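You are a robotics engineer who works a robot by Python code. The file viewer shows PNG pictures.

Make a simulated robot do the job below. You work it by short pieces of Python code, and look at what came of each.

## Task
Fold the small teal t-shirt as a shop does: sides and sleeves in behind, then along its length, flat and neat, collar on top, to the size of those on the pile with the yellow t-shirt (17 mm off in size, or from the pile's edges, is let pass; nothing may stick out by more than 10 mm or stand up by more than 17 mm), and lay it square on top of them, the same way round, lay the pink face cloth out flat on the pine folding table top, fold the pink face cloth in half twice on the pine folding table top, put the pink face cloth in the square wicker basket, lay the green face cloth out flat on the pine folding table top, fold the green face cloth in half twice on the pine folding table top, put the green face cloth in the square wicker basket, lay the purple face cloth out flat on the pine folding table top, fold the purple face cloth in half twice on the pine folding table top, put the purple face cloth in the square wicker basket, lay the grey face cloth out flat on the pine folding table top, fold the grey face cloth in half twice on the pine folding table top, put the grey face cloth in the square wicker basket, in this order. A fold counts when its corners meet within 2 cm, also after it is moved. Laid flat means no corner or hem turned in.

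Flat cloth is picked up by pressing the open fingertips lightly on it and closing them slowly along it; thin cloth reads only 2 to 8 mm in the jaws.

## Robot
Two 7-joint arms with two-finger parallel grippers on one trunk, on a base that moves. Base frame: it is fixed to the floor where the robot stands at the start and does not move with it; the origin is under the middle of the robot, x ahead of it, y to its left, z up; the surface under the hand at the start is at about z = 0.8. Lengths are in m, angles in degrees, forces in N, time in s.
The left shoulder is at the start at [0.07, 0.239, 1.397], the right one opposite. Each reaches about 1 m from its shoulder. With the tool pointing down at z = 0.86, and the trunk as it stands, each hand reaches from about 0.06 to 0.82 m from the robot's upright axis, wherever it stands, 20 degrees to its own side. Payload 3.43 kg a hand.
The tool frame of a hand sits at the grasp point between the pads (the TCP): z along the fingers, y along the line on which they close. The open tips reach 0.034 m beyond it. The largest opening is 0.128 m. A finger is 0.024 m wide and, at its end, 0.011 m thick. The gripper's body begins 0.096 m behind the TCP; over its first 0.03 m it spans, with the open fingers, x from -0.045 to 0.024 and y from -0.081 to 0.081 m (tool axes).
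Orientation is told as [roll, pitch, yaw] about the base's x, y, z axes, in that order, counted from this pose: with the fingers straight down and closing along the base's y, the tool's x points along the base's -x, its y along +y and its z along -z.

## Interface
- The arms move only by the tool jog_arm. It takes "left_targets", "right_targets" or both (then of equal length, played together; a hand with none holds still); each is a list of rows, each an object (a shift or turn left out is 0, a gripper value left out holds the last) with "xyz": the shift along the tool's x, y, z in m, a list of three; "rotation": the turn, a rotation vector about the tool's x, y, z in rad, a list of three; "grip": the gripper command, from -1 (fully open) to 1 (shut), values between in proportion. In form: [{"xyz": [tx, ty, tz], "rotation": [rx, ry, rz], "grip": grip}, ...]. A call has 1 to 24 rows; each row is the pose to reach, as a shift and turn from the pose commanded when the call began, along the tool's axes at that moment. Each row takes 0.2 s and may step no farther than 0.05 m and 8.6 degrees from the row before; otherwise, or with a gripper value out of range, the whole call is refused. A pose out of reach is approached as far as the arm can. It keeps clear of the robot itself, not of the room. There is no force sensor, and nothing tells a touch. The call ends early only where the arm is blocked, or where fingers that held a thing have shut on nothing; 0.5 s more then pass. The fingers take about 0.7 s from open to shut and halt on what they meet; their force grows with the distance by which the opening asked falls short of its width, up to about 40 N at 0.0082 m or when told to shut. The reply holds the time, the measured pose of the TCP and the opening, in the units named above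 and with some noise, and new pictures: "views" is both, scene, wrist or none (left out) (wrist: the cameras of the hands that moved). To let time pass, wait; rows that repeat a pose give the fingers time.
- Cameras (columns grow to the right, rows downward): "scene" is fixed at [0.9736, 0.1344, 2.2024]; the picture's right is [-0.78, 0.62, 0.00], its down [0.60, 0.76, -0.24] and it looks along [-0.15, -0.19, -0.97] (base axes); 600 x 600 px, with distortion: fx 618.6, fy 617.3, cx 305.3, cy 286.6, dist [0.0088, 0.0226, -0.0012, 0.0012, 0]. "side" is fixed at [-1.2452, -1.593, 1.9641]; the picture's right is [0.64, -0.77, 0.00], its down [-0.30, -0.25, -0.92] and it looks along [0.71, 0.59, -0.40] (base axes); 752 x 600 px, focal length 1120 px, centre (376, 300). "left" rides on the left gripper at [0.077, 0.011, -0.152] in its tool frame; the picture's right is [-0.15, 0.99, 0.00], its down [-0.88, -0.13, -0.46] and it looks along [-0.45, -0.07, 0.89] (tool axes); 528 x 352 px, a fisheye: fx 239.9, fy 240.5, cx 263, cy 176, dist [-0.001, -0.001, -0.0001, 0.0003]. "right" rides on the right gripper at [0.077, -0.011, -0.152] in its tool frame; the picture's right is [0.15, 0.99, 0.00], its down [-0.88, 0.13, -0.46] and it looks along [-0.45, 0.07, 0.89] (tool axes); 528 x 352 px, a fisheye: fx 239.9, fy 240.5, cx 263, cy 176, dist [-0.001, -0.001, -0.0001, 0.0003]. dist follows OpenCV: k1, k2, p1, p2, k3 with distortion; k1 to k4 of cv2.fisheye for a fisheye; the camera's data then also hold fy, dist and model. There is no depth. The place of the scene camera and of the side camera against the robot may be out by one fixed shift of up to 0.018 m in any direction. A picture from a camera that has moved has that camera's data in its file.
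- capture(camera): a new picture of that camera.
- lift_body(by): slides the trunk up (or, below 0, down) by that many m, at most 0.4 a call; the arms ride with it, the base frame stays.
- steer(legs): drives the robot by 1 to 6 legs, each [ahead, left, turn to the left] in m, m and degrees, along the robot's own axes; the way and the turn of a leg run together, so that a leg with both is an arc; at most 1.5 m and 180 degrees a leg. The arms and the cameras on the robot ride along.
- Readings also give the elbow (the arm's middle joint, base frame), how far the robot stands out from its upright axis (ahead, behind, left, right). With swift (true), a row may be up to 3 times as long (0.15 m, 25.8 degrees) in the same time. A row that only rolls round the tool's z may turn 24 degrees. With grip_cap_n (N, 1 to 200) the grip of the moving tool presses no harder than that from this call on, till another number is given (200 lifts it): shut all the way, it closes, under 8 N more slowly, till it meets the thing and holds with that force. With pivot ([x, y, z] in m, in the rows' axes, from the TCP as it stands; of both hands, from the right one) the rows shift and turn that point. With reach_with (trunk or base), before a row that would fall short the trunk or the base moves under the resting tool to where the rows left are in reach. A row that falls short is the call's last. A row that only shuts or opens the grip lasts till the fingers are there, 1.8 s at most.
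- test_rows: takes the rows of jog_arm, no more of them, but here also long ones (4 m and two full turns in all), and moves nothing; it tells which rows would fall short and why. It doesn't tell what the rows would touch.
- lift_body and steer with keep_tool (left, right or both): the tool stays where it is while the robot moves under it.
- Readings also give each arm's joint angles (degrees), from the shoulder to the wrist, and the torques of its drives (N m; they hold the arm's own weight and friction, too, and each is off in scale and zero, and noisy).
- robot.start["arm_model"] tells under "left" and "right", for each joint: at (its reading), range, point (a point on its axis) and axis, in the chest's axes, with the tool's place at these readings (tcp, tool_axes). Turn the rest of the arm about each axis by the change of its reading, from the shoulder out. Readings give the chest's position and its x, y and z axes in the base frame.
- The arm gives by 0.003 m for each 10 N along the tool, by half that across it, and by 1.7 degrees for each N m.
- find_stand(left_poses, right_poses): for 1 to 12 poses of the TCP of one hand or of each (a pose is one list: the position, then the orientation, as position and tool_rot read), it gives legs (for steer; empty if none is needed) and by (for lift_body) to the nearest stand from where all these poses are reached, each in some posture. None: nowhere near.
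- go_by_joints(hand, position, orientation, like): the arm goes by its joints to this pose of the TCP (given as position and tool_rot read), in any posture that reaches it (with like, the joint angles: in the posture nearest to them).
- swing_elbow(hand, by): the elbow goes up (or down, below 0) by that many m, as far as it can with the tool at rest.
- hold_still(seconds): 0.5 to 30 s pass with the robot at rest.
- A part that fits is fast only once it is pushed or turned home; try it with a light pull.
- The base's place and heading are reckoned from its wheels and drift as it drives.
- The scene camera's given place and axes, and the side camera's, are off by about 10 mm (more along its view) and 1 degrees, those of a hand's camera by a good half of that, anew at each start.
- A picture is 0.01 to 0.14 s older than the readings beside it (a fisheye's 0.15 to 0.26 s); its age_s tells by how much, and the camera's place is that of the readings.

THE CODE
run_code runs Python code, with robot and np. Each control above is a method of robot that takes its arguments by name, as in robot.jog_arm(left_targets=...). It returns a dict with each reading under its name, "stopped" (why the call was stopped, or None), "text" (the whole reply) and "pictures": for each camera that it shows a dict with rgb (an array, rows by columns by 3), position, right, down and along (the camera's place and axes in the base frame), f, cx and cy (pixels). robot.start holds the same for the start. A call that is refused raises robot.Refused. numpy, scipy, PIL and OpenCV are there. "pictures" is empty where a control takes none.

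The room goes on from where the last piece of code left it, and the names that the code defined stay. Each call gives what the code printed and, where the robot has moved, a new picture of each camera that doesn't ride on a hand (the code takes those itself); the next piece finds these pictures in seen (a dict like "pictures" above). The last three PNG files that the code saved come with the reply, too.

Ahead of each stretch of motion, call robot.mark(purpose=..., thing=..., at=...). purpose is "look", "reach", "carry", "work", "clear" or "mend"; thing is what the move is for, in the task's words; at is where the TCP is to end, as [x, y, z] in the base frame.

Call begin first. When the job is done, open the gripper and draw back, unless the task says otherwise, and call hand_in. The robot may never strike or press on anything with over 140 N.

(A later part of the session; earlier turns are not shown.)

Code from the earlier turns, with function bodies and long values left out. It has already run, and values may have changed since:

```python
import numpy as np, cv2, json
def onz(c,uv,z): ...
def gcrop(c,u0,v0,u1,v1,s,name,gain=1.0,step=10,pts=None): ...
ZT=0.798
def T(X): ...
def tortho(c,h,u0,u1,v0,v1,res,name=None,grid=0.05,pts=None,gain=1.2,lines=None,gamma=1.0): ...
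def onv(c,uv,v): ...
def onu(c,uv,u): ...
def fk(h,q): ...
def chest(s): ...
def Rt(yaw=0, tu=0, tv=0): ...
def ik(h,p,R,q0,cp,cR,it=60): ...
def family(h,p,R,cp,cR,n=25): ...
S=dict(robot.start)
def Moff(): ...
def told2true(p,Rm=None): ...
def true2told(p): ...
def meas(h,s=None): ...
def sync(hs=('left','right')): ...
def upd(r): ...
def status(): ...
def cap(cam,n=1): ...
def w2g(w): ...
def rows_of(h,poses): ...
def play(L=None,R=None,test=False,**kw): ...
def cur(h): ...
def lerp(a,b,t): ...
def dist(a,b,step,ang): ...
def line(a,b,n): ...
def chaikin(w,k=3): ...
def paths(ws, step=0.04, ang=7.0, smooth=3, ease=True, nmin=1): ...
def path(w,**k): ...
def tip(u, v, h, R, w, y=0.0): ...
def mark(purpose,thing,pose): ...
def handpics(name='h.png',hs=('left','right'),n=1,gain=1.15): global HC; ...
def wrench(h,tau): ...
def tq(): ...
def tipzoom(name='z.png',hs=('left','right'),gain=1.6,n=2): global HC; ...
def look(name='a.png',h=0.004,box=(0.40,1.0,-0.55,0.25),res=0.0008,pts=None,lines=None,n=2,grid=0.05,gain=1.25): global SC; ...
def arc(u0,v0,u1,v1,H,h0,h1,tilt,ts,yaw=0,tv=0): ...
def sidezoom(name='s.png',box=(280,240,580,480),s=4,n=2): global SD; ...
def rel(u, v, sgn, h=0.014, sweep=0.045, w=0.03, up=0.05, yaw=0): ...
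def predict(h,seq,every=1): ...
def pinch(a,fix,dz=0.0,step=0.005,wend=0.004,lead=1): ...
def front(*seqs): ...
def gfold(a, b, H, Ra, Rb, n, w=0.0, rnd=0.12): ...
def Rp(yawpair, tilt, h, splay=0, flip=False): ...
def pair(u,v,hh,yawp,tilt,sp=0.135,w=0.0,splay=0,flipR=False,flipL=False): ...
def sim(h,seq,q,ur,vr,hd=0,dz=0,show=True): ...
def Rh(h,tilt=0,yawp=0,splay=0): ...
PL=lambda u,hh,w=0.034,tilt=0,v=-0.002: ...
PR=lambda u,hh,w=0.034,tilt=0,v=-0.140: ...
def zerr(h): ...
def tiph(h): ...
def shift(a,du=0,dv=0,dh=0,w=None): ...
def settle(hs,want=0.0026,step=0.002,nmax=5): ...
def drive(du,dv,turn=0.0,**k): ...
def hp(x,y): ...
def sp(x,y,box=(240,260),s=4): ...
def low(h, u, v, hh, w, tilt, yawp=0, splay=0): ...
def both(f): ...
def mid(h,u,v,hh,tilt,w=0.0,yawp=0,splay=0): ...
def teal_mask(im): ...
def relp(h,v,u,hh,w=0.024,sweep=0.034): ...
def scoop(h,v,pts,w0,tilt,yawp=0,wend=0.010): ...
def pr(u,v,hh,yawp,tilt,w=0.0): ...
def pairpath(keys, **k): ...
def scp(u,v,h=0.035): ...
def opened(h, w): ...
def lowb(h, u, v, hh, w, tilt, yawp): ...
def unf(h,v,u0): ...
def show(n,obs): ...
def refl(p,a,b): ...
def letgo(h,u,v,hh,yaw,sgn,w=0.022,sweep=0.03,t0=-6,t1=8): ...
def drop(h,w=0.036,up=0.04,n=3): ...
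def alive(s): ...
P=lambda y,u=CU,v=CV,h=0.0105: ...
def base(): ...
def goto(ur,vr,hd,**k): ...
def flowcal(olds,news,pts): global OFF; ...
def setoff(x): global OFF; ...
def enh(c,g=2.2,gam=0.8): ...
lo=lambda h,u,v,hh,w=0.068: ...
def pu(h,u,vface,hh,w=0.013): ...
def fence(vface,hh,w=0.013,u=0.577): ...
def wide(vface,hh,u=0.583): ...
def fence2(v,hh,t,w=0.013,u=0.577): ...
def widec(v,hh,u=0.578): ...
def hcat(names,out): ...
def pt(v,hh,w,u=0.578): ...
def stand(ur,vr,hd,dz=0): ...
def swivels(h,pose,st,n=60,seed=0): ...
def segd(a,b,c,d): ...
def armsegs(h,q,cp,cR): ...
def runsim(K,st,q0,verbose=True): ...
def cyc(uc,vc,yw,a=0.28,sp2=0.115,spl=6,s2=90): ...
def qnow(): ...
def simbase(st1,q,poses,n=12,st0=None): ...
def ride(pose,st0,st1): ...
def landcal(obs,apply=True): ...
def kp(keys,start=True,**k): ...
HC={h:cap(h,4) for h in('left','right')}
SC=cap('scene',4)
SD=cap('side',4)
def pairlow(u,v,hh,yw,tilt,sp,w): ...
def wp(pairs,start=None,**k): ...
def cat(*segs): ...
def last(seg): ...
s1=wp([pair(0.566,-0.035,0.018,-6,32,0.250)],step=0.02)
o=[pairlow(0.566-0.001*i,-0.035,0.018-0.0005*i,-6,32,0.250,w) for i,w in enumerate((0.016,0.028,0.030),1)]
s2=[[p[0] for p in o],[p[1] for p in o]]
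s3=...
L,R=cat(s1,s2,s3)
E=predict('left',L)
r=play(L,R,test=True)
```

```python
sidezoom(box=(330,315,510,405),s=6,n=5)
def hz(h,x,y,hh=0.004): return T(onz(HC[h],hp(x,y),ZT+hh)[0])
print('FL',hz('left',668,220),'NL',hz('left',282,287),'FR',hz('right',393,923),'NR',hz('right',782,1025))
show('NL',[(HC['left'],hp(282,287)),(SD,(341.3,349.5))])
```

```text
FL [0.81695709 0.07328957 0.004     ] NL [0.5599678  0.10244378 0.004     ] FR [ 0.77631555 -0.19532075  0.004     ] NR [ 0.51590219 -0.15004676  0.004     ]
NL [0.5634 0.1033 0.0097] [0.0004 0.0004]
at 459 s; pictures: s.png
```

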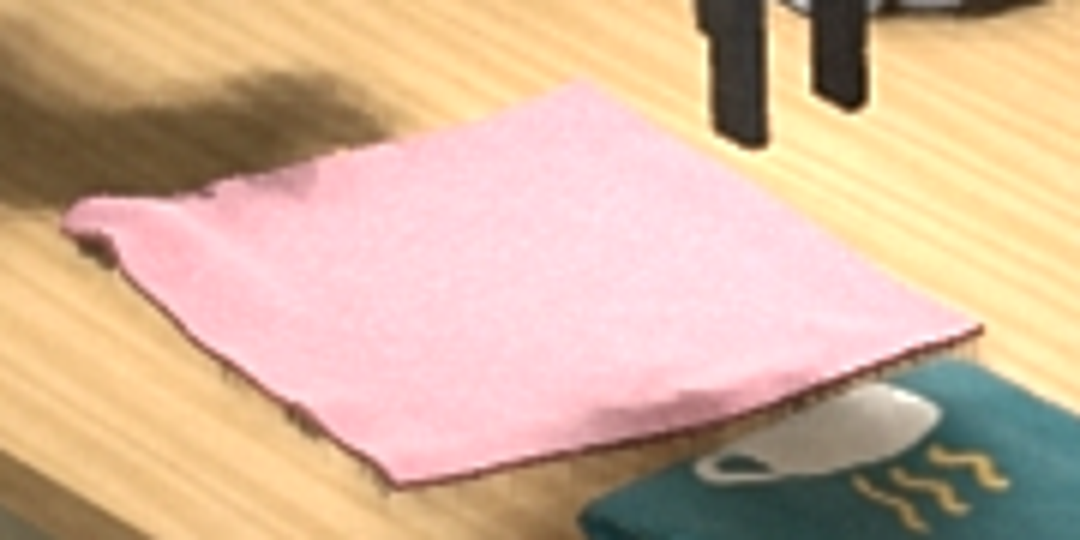

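```python
SD=cap('side',10);gcrop(SD,332,335,372,370,24,'s.png',1.25,5)
HC={h:cap(h,6) for h in('left','right')};gcrop(HC['left'],125,120,195,190,13,'b.png',1.0,0)
```

```text
at 459 s; pictures: s.png, b.png
```

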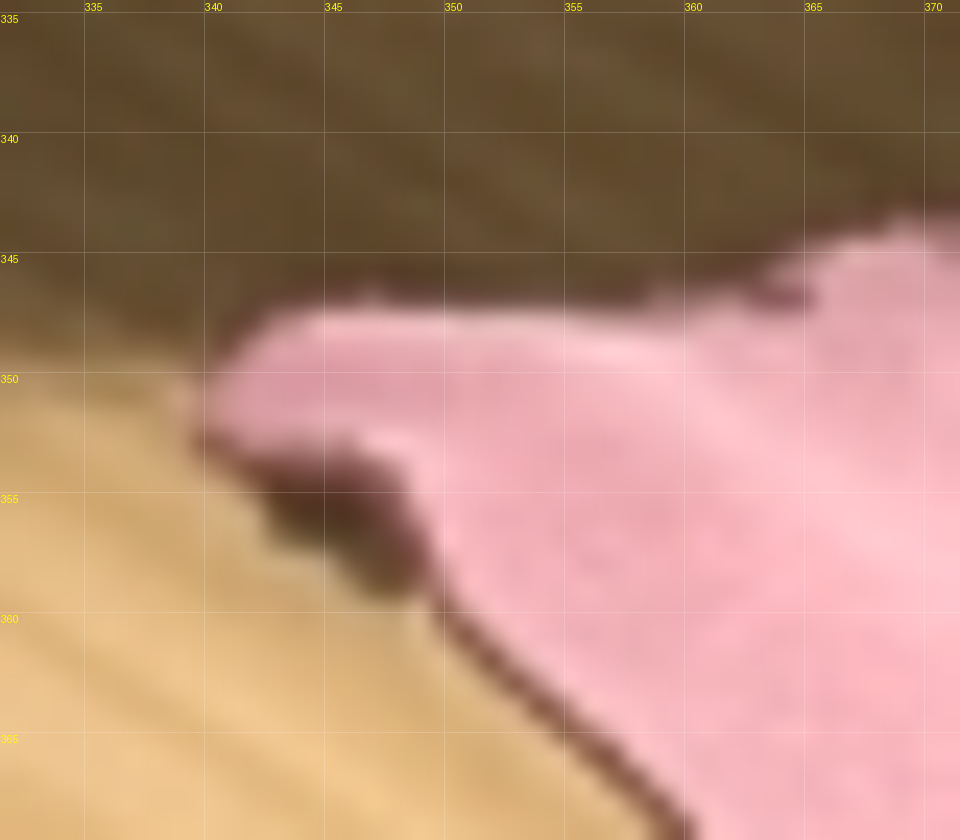

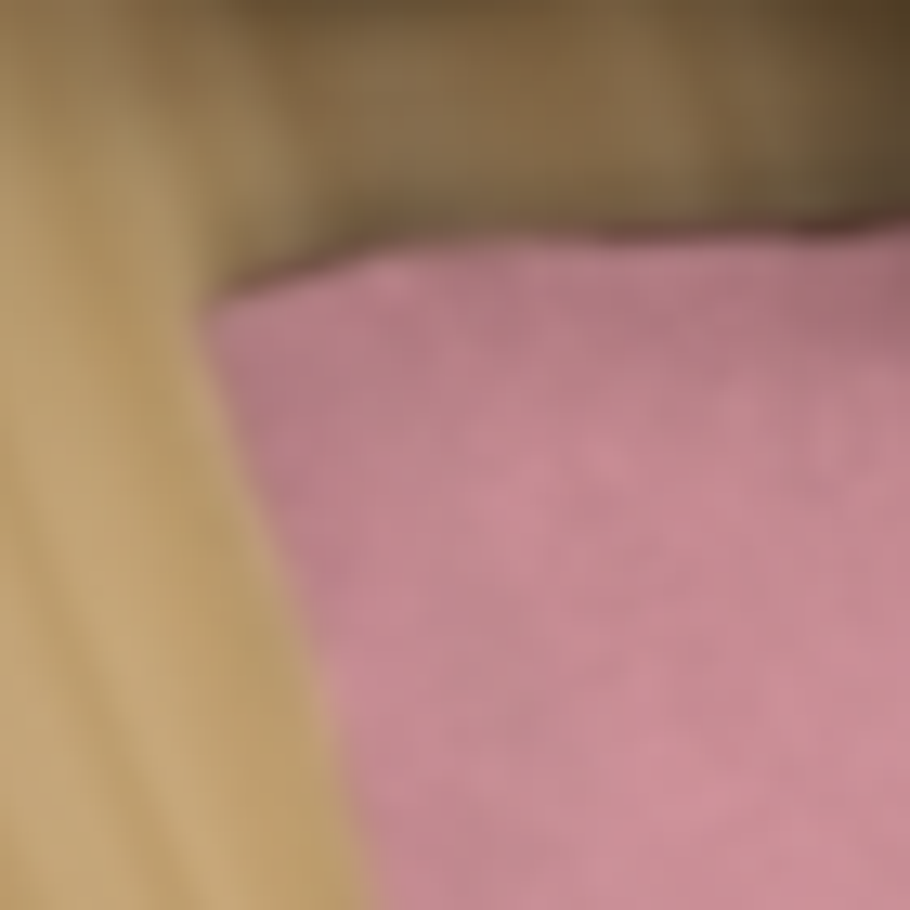

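```python
RL=Rh('left',0,-8);RR=Rh('right',0,-8)
pat=lambda hh,du=0,dv=0: tip(0.579+du,0.088+dv,hh,RL,0.004)
L=path([cur('left'),pat(0.06),pat(0.018)],step=0.04)+[pat(0.007),pat(0.003,-0.001,0.001),pat(0.003,-0.002,0.002),pat(0.012,-0.002,0.002)]
L+=path([L[-1],pat(0.06),tip(0.75,0.068,0.085,RL,0.03)],step=0.045)
R=path([cur('right'),tip(0.735,-0.175,0.085,RR,0.03)],step=0.01)
E=predict('left',L);r=play(L,R,test=True)
if 'every row is in reach' in r['text'] and E[:,1].max()<0.468:
    mark('work','pink face cloth',pat(0.003));play(L,R);status();handpics(n=2);sidezoom(box=(330,315,510,405),s=6,n=5)
```

```text
left elbow v range 0.35 0.41 h min 0.35 end [0.57 0.35 0.41] q [62, 23, -83, 85, 64, -83, -36] res 0.0002
test 16 rows: every row is in reach
left tcp [0.751  0.0673 0.1191] err [ 1.  -0.7  0.1] ori [-97.8   0.    0.1] w 0.0299 elbow [0.57 0.35 0.41] q [61, 23, -82, 86, 64, -84, -35]
right tcp [ 0.7349 -0.1748  0.1186] err [-0.1  0.2 -0.4] ori [82.1  0.1 -0.1] w 0.0296 elbow [ 0.57 -0.45  0.45] q [69, 30, -95, 92, 70, -75, -17]
t 463.1 stopped None chest z 1.3955
at 463 s; pictures: scene, side, h.png, s.png
```

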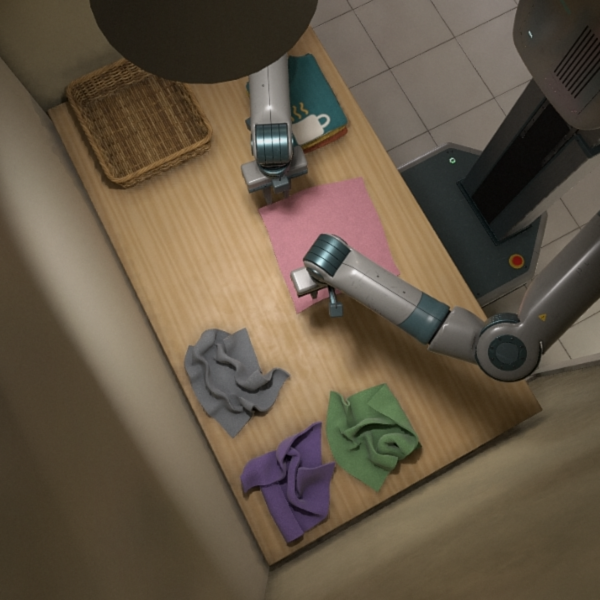

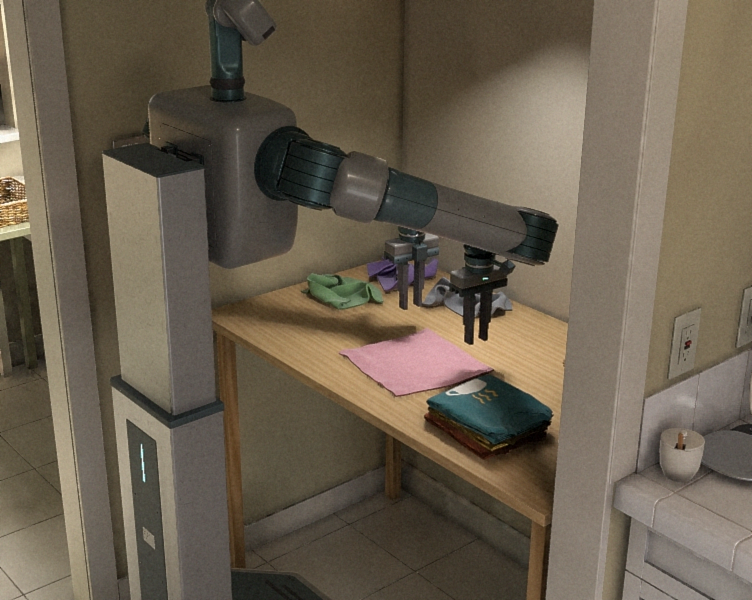

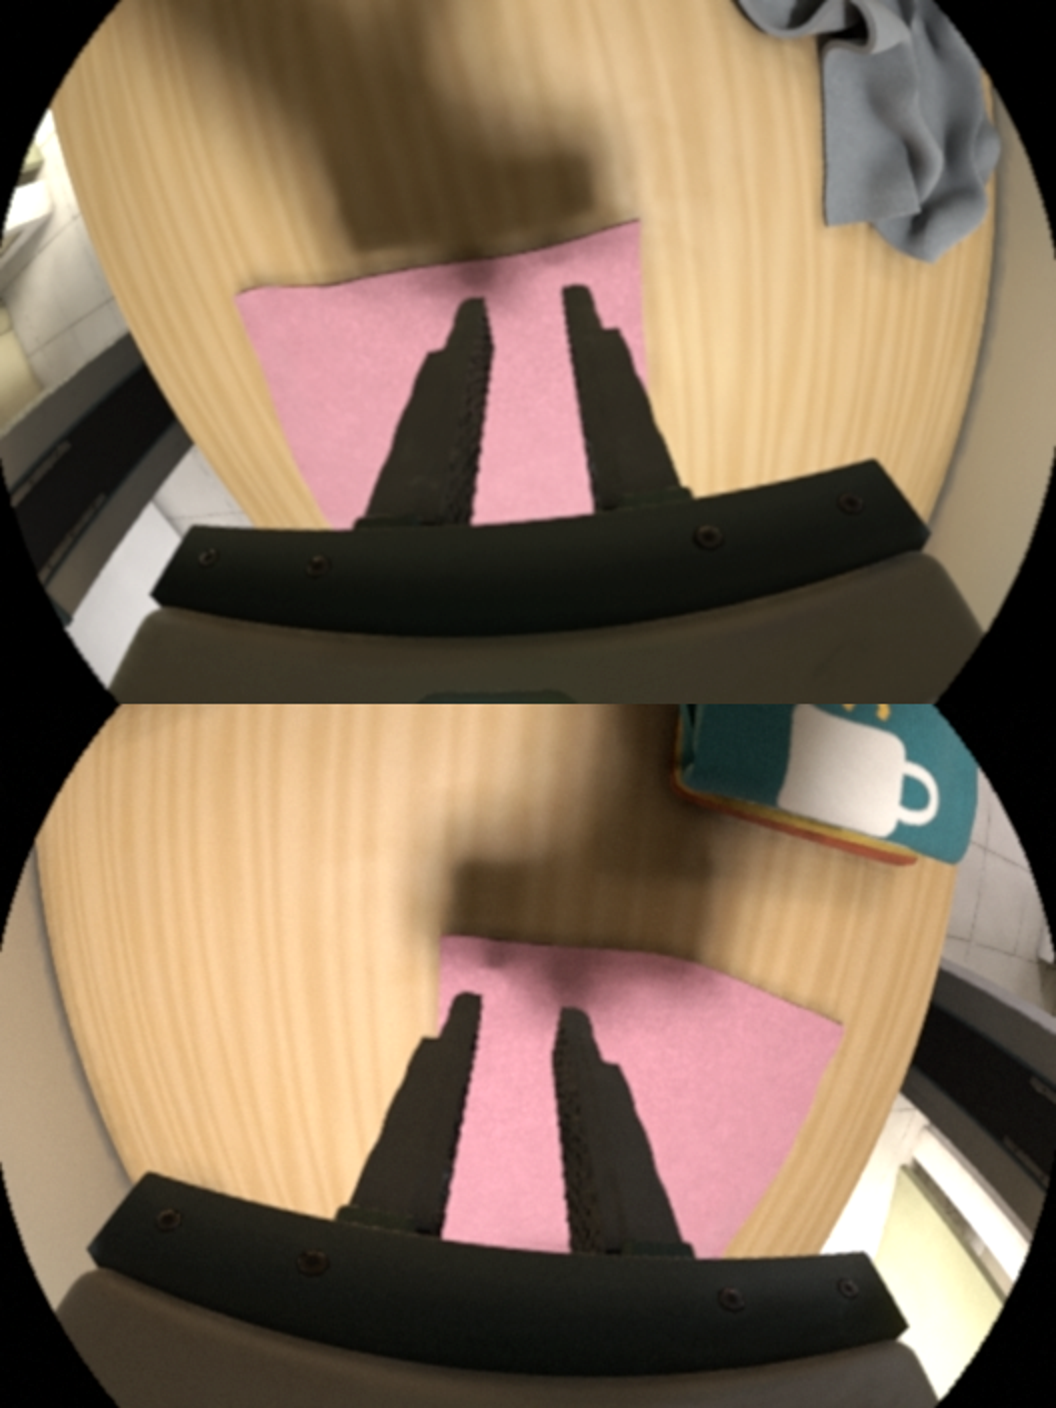

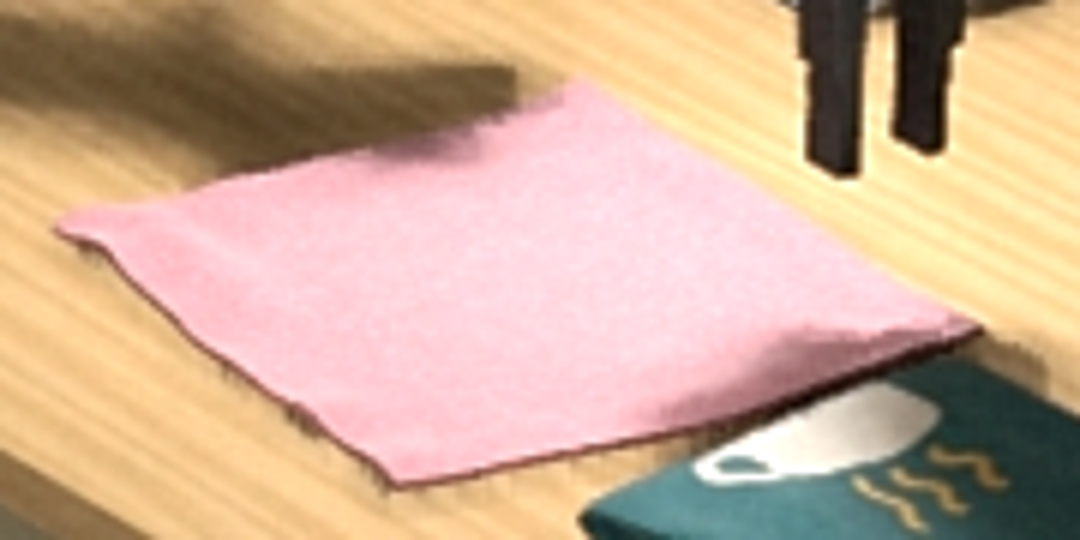

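```python
FL=hz('left',640,218);NL=hz('left',235,296);FR=hz('right',442,936);NR=hz('right',843,1025);print(FL,NL,FR,NR)
def frame(GL,GR,TL,TR):
    d=(GL-GR)[:2];e2=d/np.linalg.norm(d);e1=np.array([e2[1],-e2[0]]);return e1,e2,np.degrees(np.arctan2(e1[1],e1[0]))
def grasp_poses(GL,GR,inset=0.018,side=(0.014,0.014),hh=0.002,w=0.030,splay=0,yw=None):
    e1,e2,y=frame(GL,GR,None,None);y=y if yw is None else yw
    a=GL[:2]-e1*inset-e2*side[0];b=GR[:2]-e1*inset+e2*side[1]
    return tip(a[0],a[1],hh,Rh('left',0,y,splay),w),tip(b[0],b[1],hh,Rh('right',0,y,splay),w),y
def pinch2(gl,gr,fix=1,step=0.005,wend=0.005):
    return [pinch(gl,-fix,step=step,wend=wend,lead=0),pinch(gr,fix,step=step,wend=wend,lead=0)]
gl,gr,yw=grasp_poses(FL,FR);print(yw,T(gl[0]),T(gr[0]))
s1=wp([(shift(gl,dh=0.04),shift(gr,dh=0.04)),(shift(gl,dh=0.008),shift(gr,dh=0.008))],step=0.03)
s1=cat(s1,[[gl],[gr]])
s2=pinch2(gl,gr);print([round(x[2],4) for x in s2[0]])
up=[[shift(s2[i][-1],dh=0.012)] for i in(0,1)]
L,R=cat(s1,s2,up);r=play(L,R,test=True)
if 'every row is in reach' in r['text']:
    mark('reach','pink face cloth',gl);play(L,R);status();tipzoom(gain=1.1);sidezoom(box=(330,300,510,405),s=6,n=3)
```

```text
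[0.81791169 0.07396978 0.004     ] [0.55970342 0.10502568 0.004     ] [ 0.77630741 -0.19436809  0.004     ] [ 0.51474085 -0.14937599  0.004     ]
-8.813218049689548 [0.79797923 0.06289293 0.036     ] [ 0.76066492 -0.17777554  0.036     ]
[0.025, 0.02, 0.015, 0.0, 0.0]
test 12 rows: every row is in reach
left tcp [0.7863 0.0647 0.0479] err [ 0.7 -0.1 -0.1] ori [-98.9  -0.2   0. ] w 0.0 elbow [0.57 0.31 0.38] q [58, 17, -84, 69, 63, -76, -45]
right tcp [ 0.7489 -0.1756  0.0474] err [ 0.6  0.2 -0.6] ori [81.1  0.   0. ] w 0.0032 elbow [ 0.56 -0.43  0.42] q [64, 26, -97, 81, 68, -69, -21]
t 466.6 stopped None chest z 1.3957
at 467 s; pictures: scene, side, z.png, s.png
```

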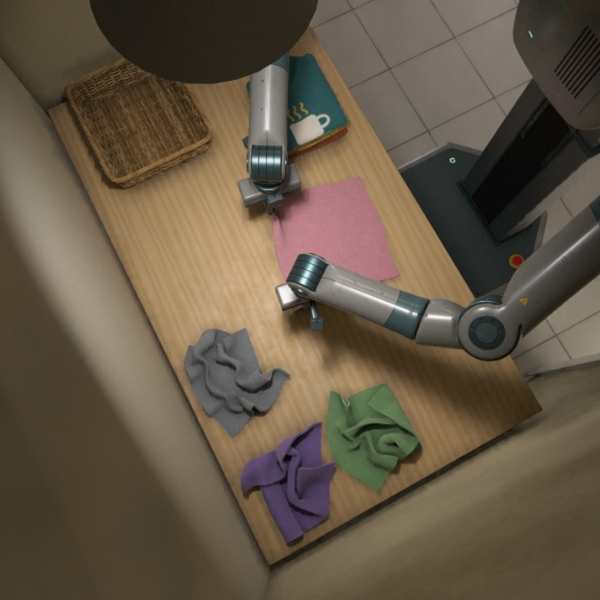

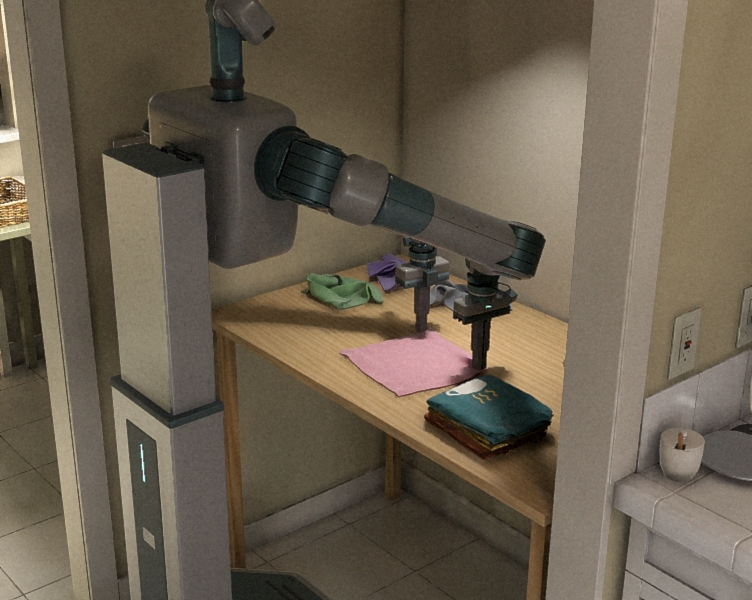

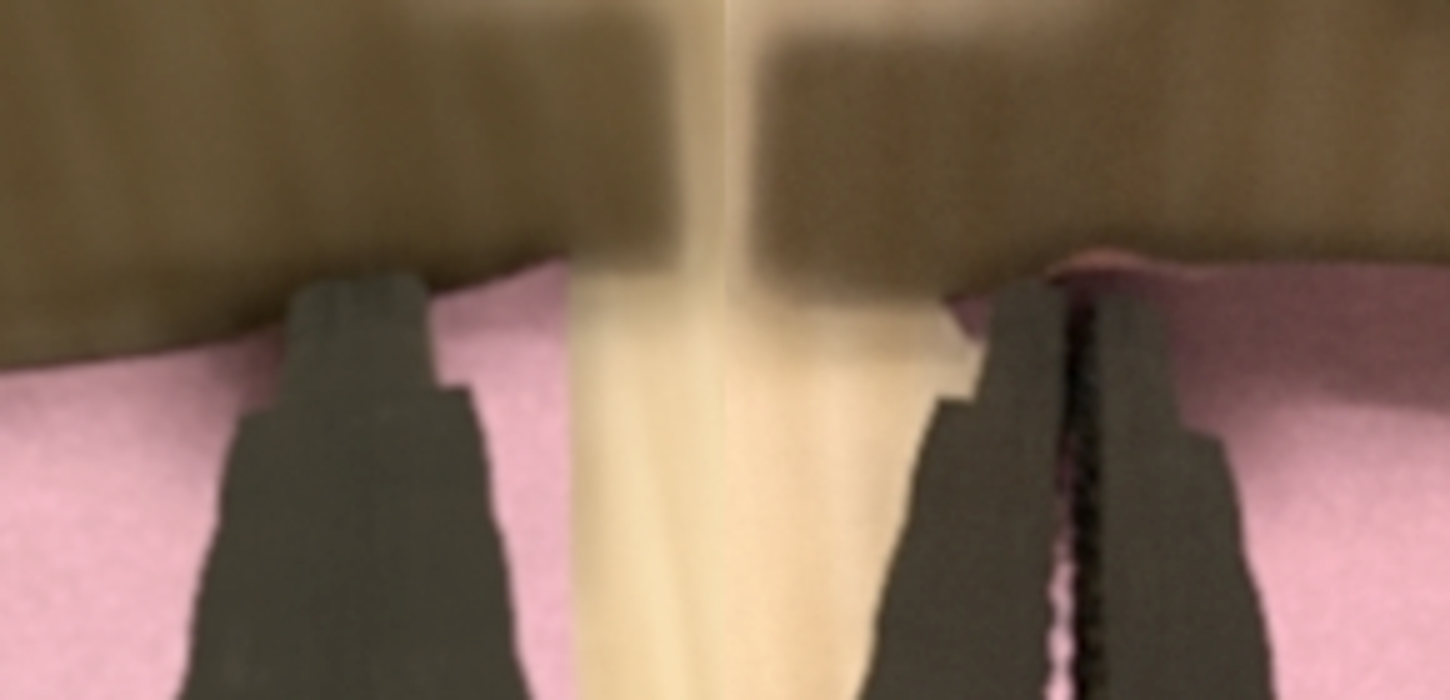

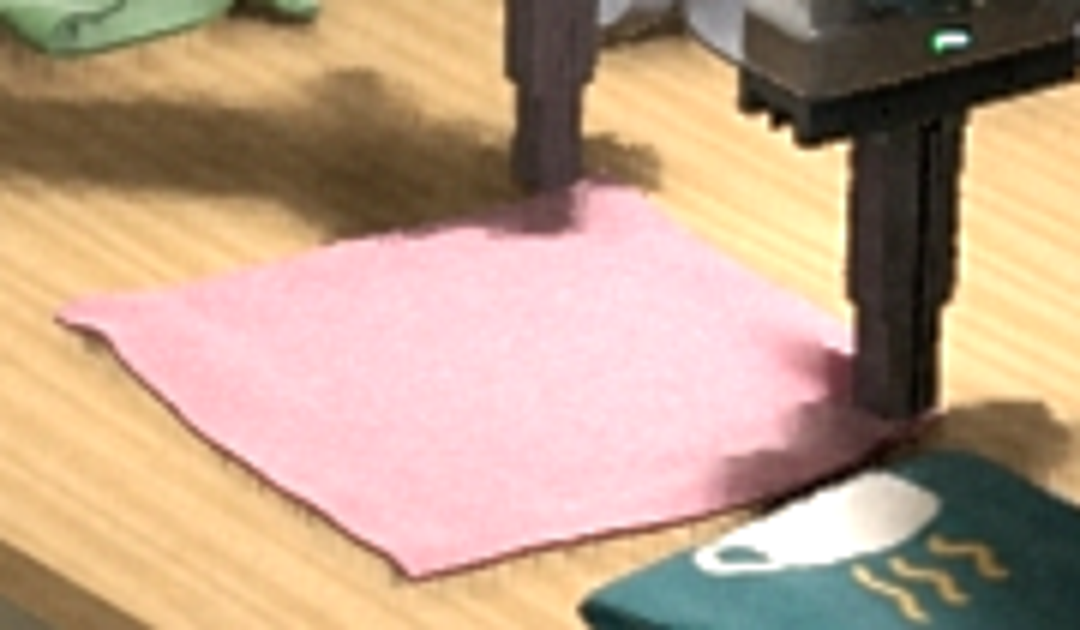

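```python
gl2,_,_=grasp_poses(FL,FR,inset=0.020,side=(0.016,0.014),hh=0.001,w=0.038)
L=[shift(gl2,dh=0.016),shift(gl2,dh=0.014),shift(gl2,dh=0.006),gl2]
mark('mend','pink face cloth',gl2);play(L,None);print(tiph('left'),zerr('left'),S['left_width']);tipzoom(gain=1.2)
```

```text
0.004700258924267842 0.0036999999999999256 0.038
at 468 s; pictures: scene, side, z.png
```

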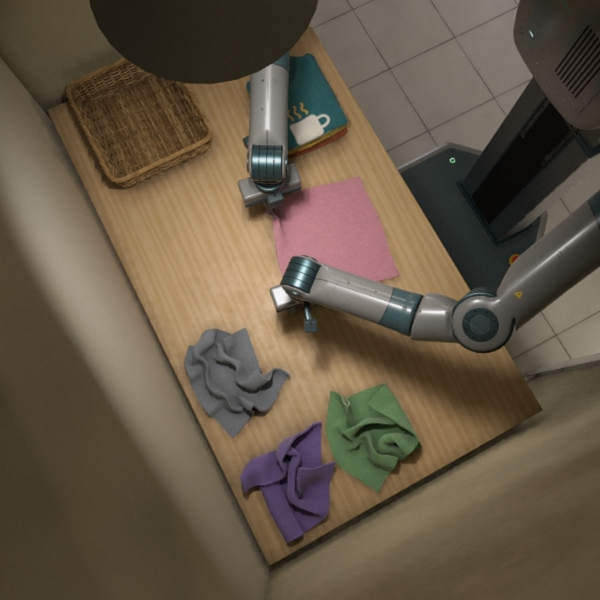

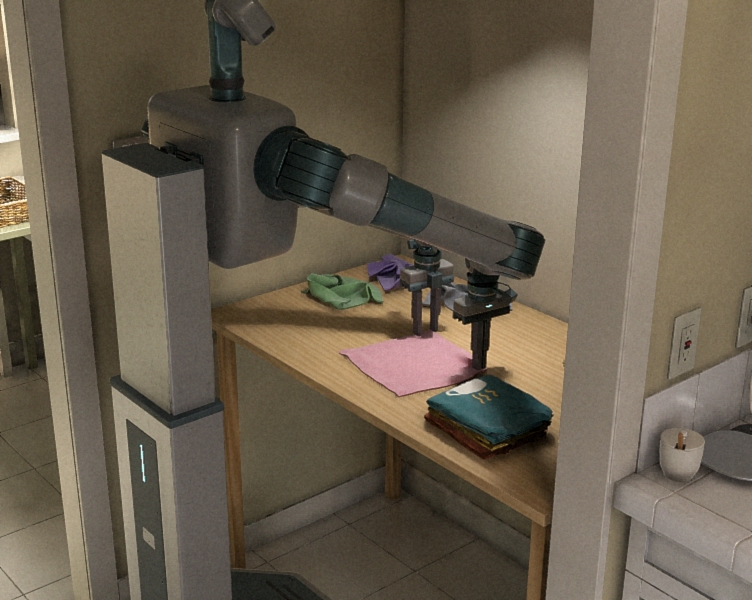

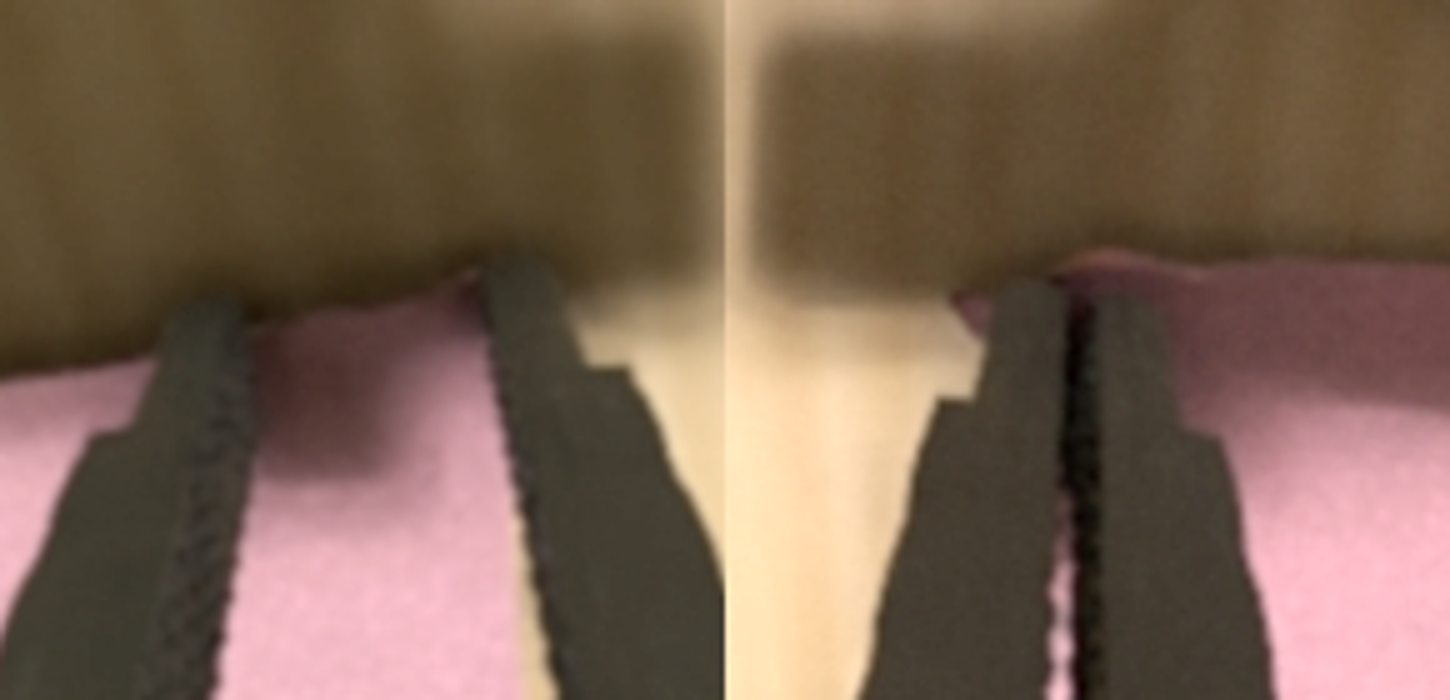

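```python
L=pinch(gl2,-1,step=0.0035,wend=0.005,lead=0);print([round(x[2],4) for x in L])
play(L[:-2],None);print(S['left_width'],tiph('left'),S['time_s']);HC={'left':cap('left',2)};gcrop(HC['left'],215,110,315,200,6,'a.png',1.3,0)
play(L[-2:]+[shift(L[-1],dh=0.012)],None);status();tipzoom(gain=1.2)
```

```text
[0.0345, 0.031, 0.0275, 0.024, 0.0205, 0.017, 0.0135, 0.0, 0.0]
0.0136 0.004800517847825758 469.8
left tcp [0.7802 0.0632 0.0468] err [ 0.8 -0.5 -0.2] ori [-98.7   0.2  -0.1] w 0.0 elbow [0.56 0.31 0.38] q [58, 17, -84, 70, 62, -76, -44]
right tcp [ 0.7497 -0.1757  0.0478] err [ 1.4  0.2 -0.2] ori [81.1  0.   0. ] w 0.0032 elbow [ 0.56 -0.43  0.42] q [64, 26, -97, 81, 68, -69, -21]
t 470.8 stopped None chest z 1.3956
at 471 s; pictures: scene, side, a.png, z.png
```

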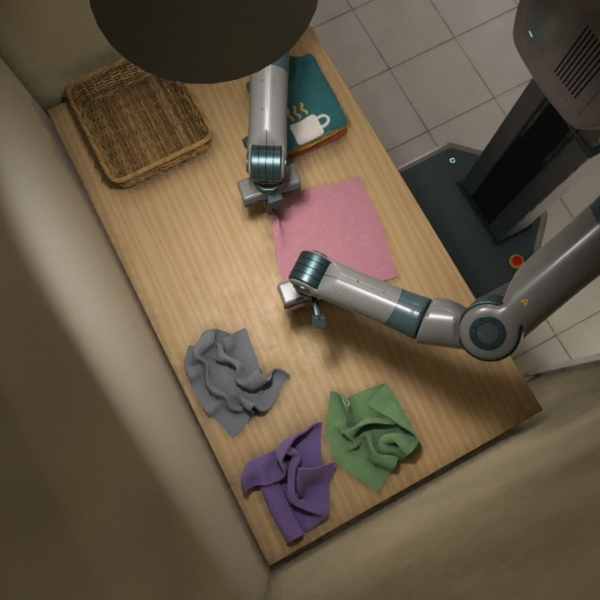

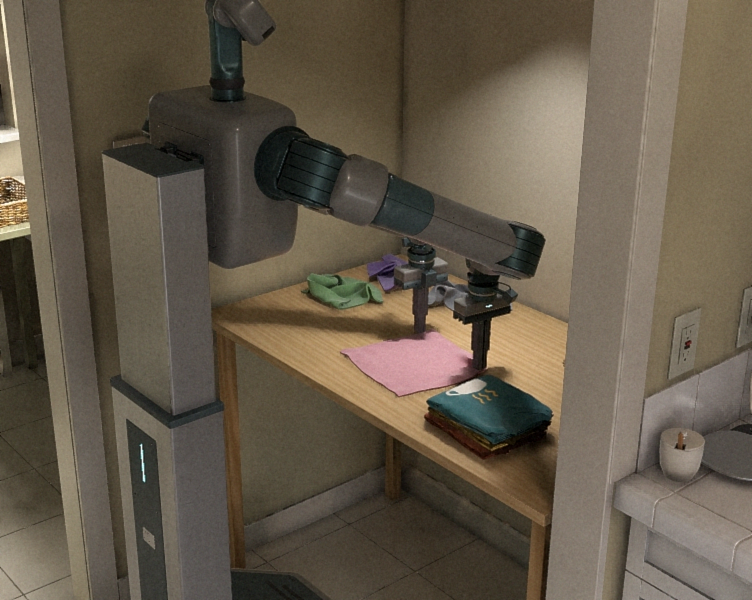

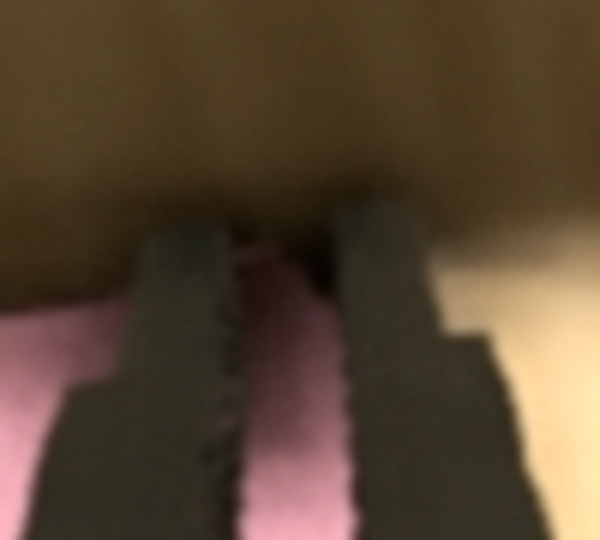

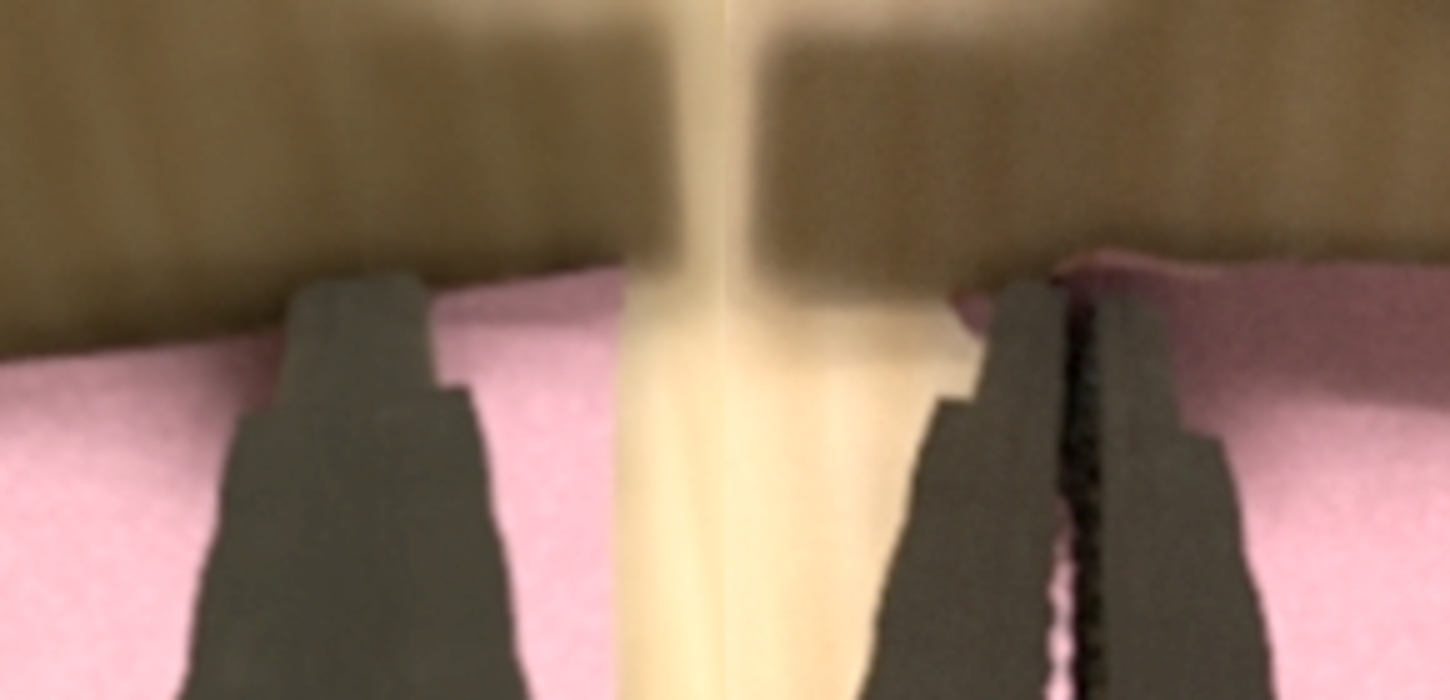

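```python
c=T(onz(HC['left'],(315,143),ZT+0.004)[0]);print('FL now',c,[T(onz(HC['left'],p,ZT+0.004)[0]).round(4) for p in [(278,149),(240,157),(200,161),(313,200)]])
def edgepinch(h,pt_,yw,w=0.044,tilt=-6,hh=0.001,gap=0.002,step=0.004,wend=0.005,splay=0,move=0.0,tilt2=None):
    # pt_: point on the cloth's edge on the pinch line; 'ahead' (yw) points out of the cloth. The inner finger pins, the outer one runs on the table.
    e1=np.array([np.cos(np.radians(yw)),np.sin(np.radians(yw))]);pin=np.array(pt_[:2])+e1*(gap-w)
    tilt2=tilt if tilt2 is None else tilt2
    def P(x,g):
        f=(w-x)/(w-wend);q=pin+e1*move*f;p,R,_=tip(q[0],q[1],hh,Rh(h,tilt+(tilt2-tilt)*f,yw,splay),x,y=(-1 if h=='left' else 1)*x/2);return (p,R,g)
    ws=list(np.arange(w-step,0.0121,-step))
    return P(w,w),[P(x,x) for x in ws]+[P(0.008,0.0),P(wend,0.0)],pin+e1*move
e1,e2,_=frame(FL,FR,0,0)
g,ps,pinL=edgepinch('left',c[:2]-e2*0.017,yw,tilt=-5,tilt2=-8)
L=[shift(g,dh=0.016),shift(g,dh=0.014),shift(g,dh=0.006),g]
mark('mend','pink face cloth',g);play(L+ps[:-2],None);print(S['left_width'],tiph('left'),zerr('left'));HC={'left':cap('left',2)};gcrop(HC['left'],215,110,315,200,6,'a.png',1.3,0)
```

```text
FL now [0.82453788 0.05978752 0.004     ] [array([0.7929, 0.0635, 0.004 ]), array([0.7597, 0.0661, 0.004 ]), array([0.7244, 0.0734, 0.004 ]), array([0.8111, 0.0041, 0.004 ])]
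0.0154 0.00353922414504515 0.0035609505091186433
at 474 s; pictures: scene, side, a.png
```

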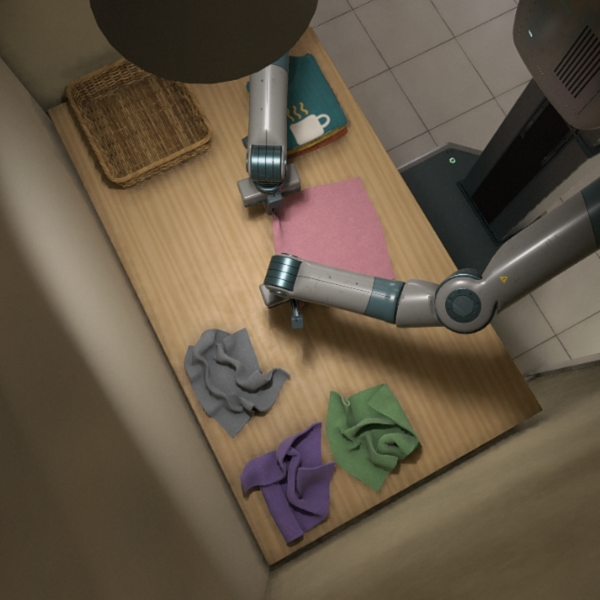

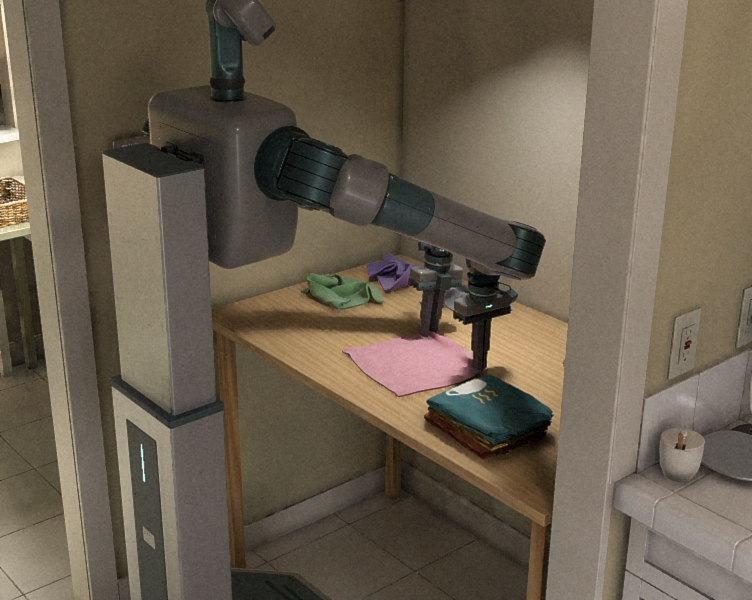

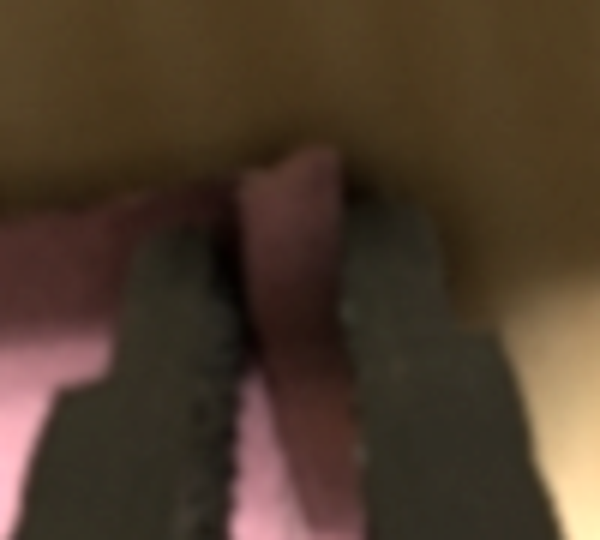

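```python
play(ps[-2:]+[shift(ps[-1],dh=0.0003),shift(ps[-1],dh=0.013)],None);status();handpics(n=2);look('a.png',h=0.004,box=(0.48,0.88,-0.23,0.17),res=0.00042,n=4,grid=0.05,gain=1.3)
```

```text
left tcp [0.7884 0.0471 0.0469] err [ 0.9 -1.2 -0.4] ori [-98.6   1.2   7.8] w 0.0061 elbow [0.58 0.26 0.39] q [60, 11, -84, 57, 70, -80, -52]
right tcp [ 0.7497 -0.1758  0.0477] err [ 1.4  0.1 -0.3] ori [81.1  0.   0. ] w 0.0032 elbow [ 0.56 -0.43  0.42] q [64, 26, -97, 81, 68, -69, -21]
t 474.9 stopped None chest z 1.395
at 475 s; pictures: scene, side, h.png, a.png
```

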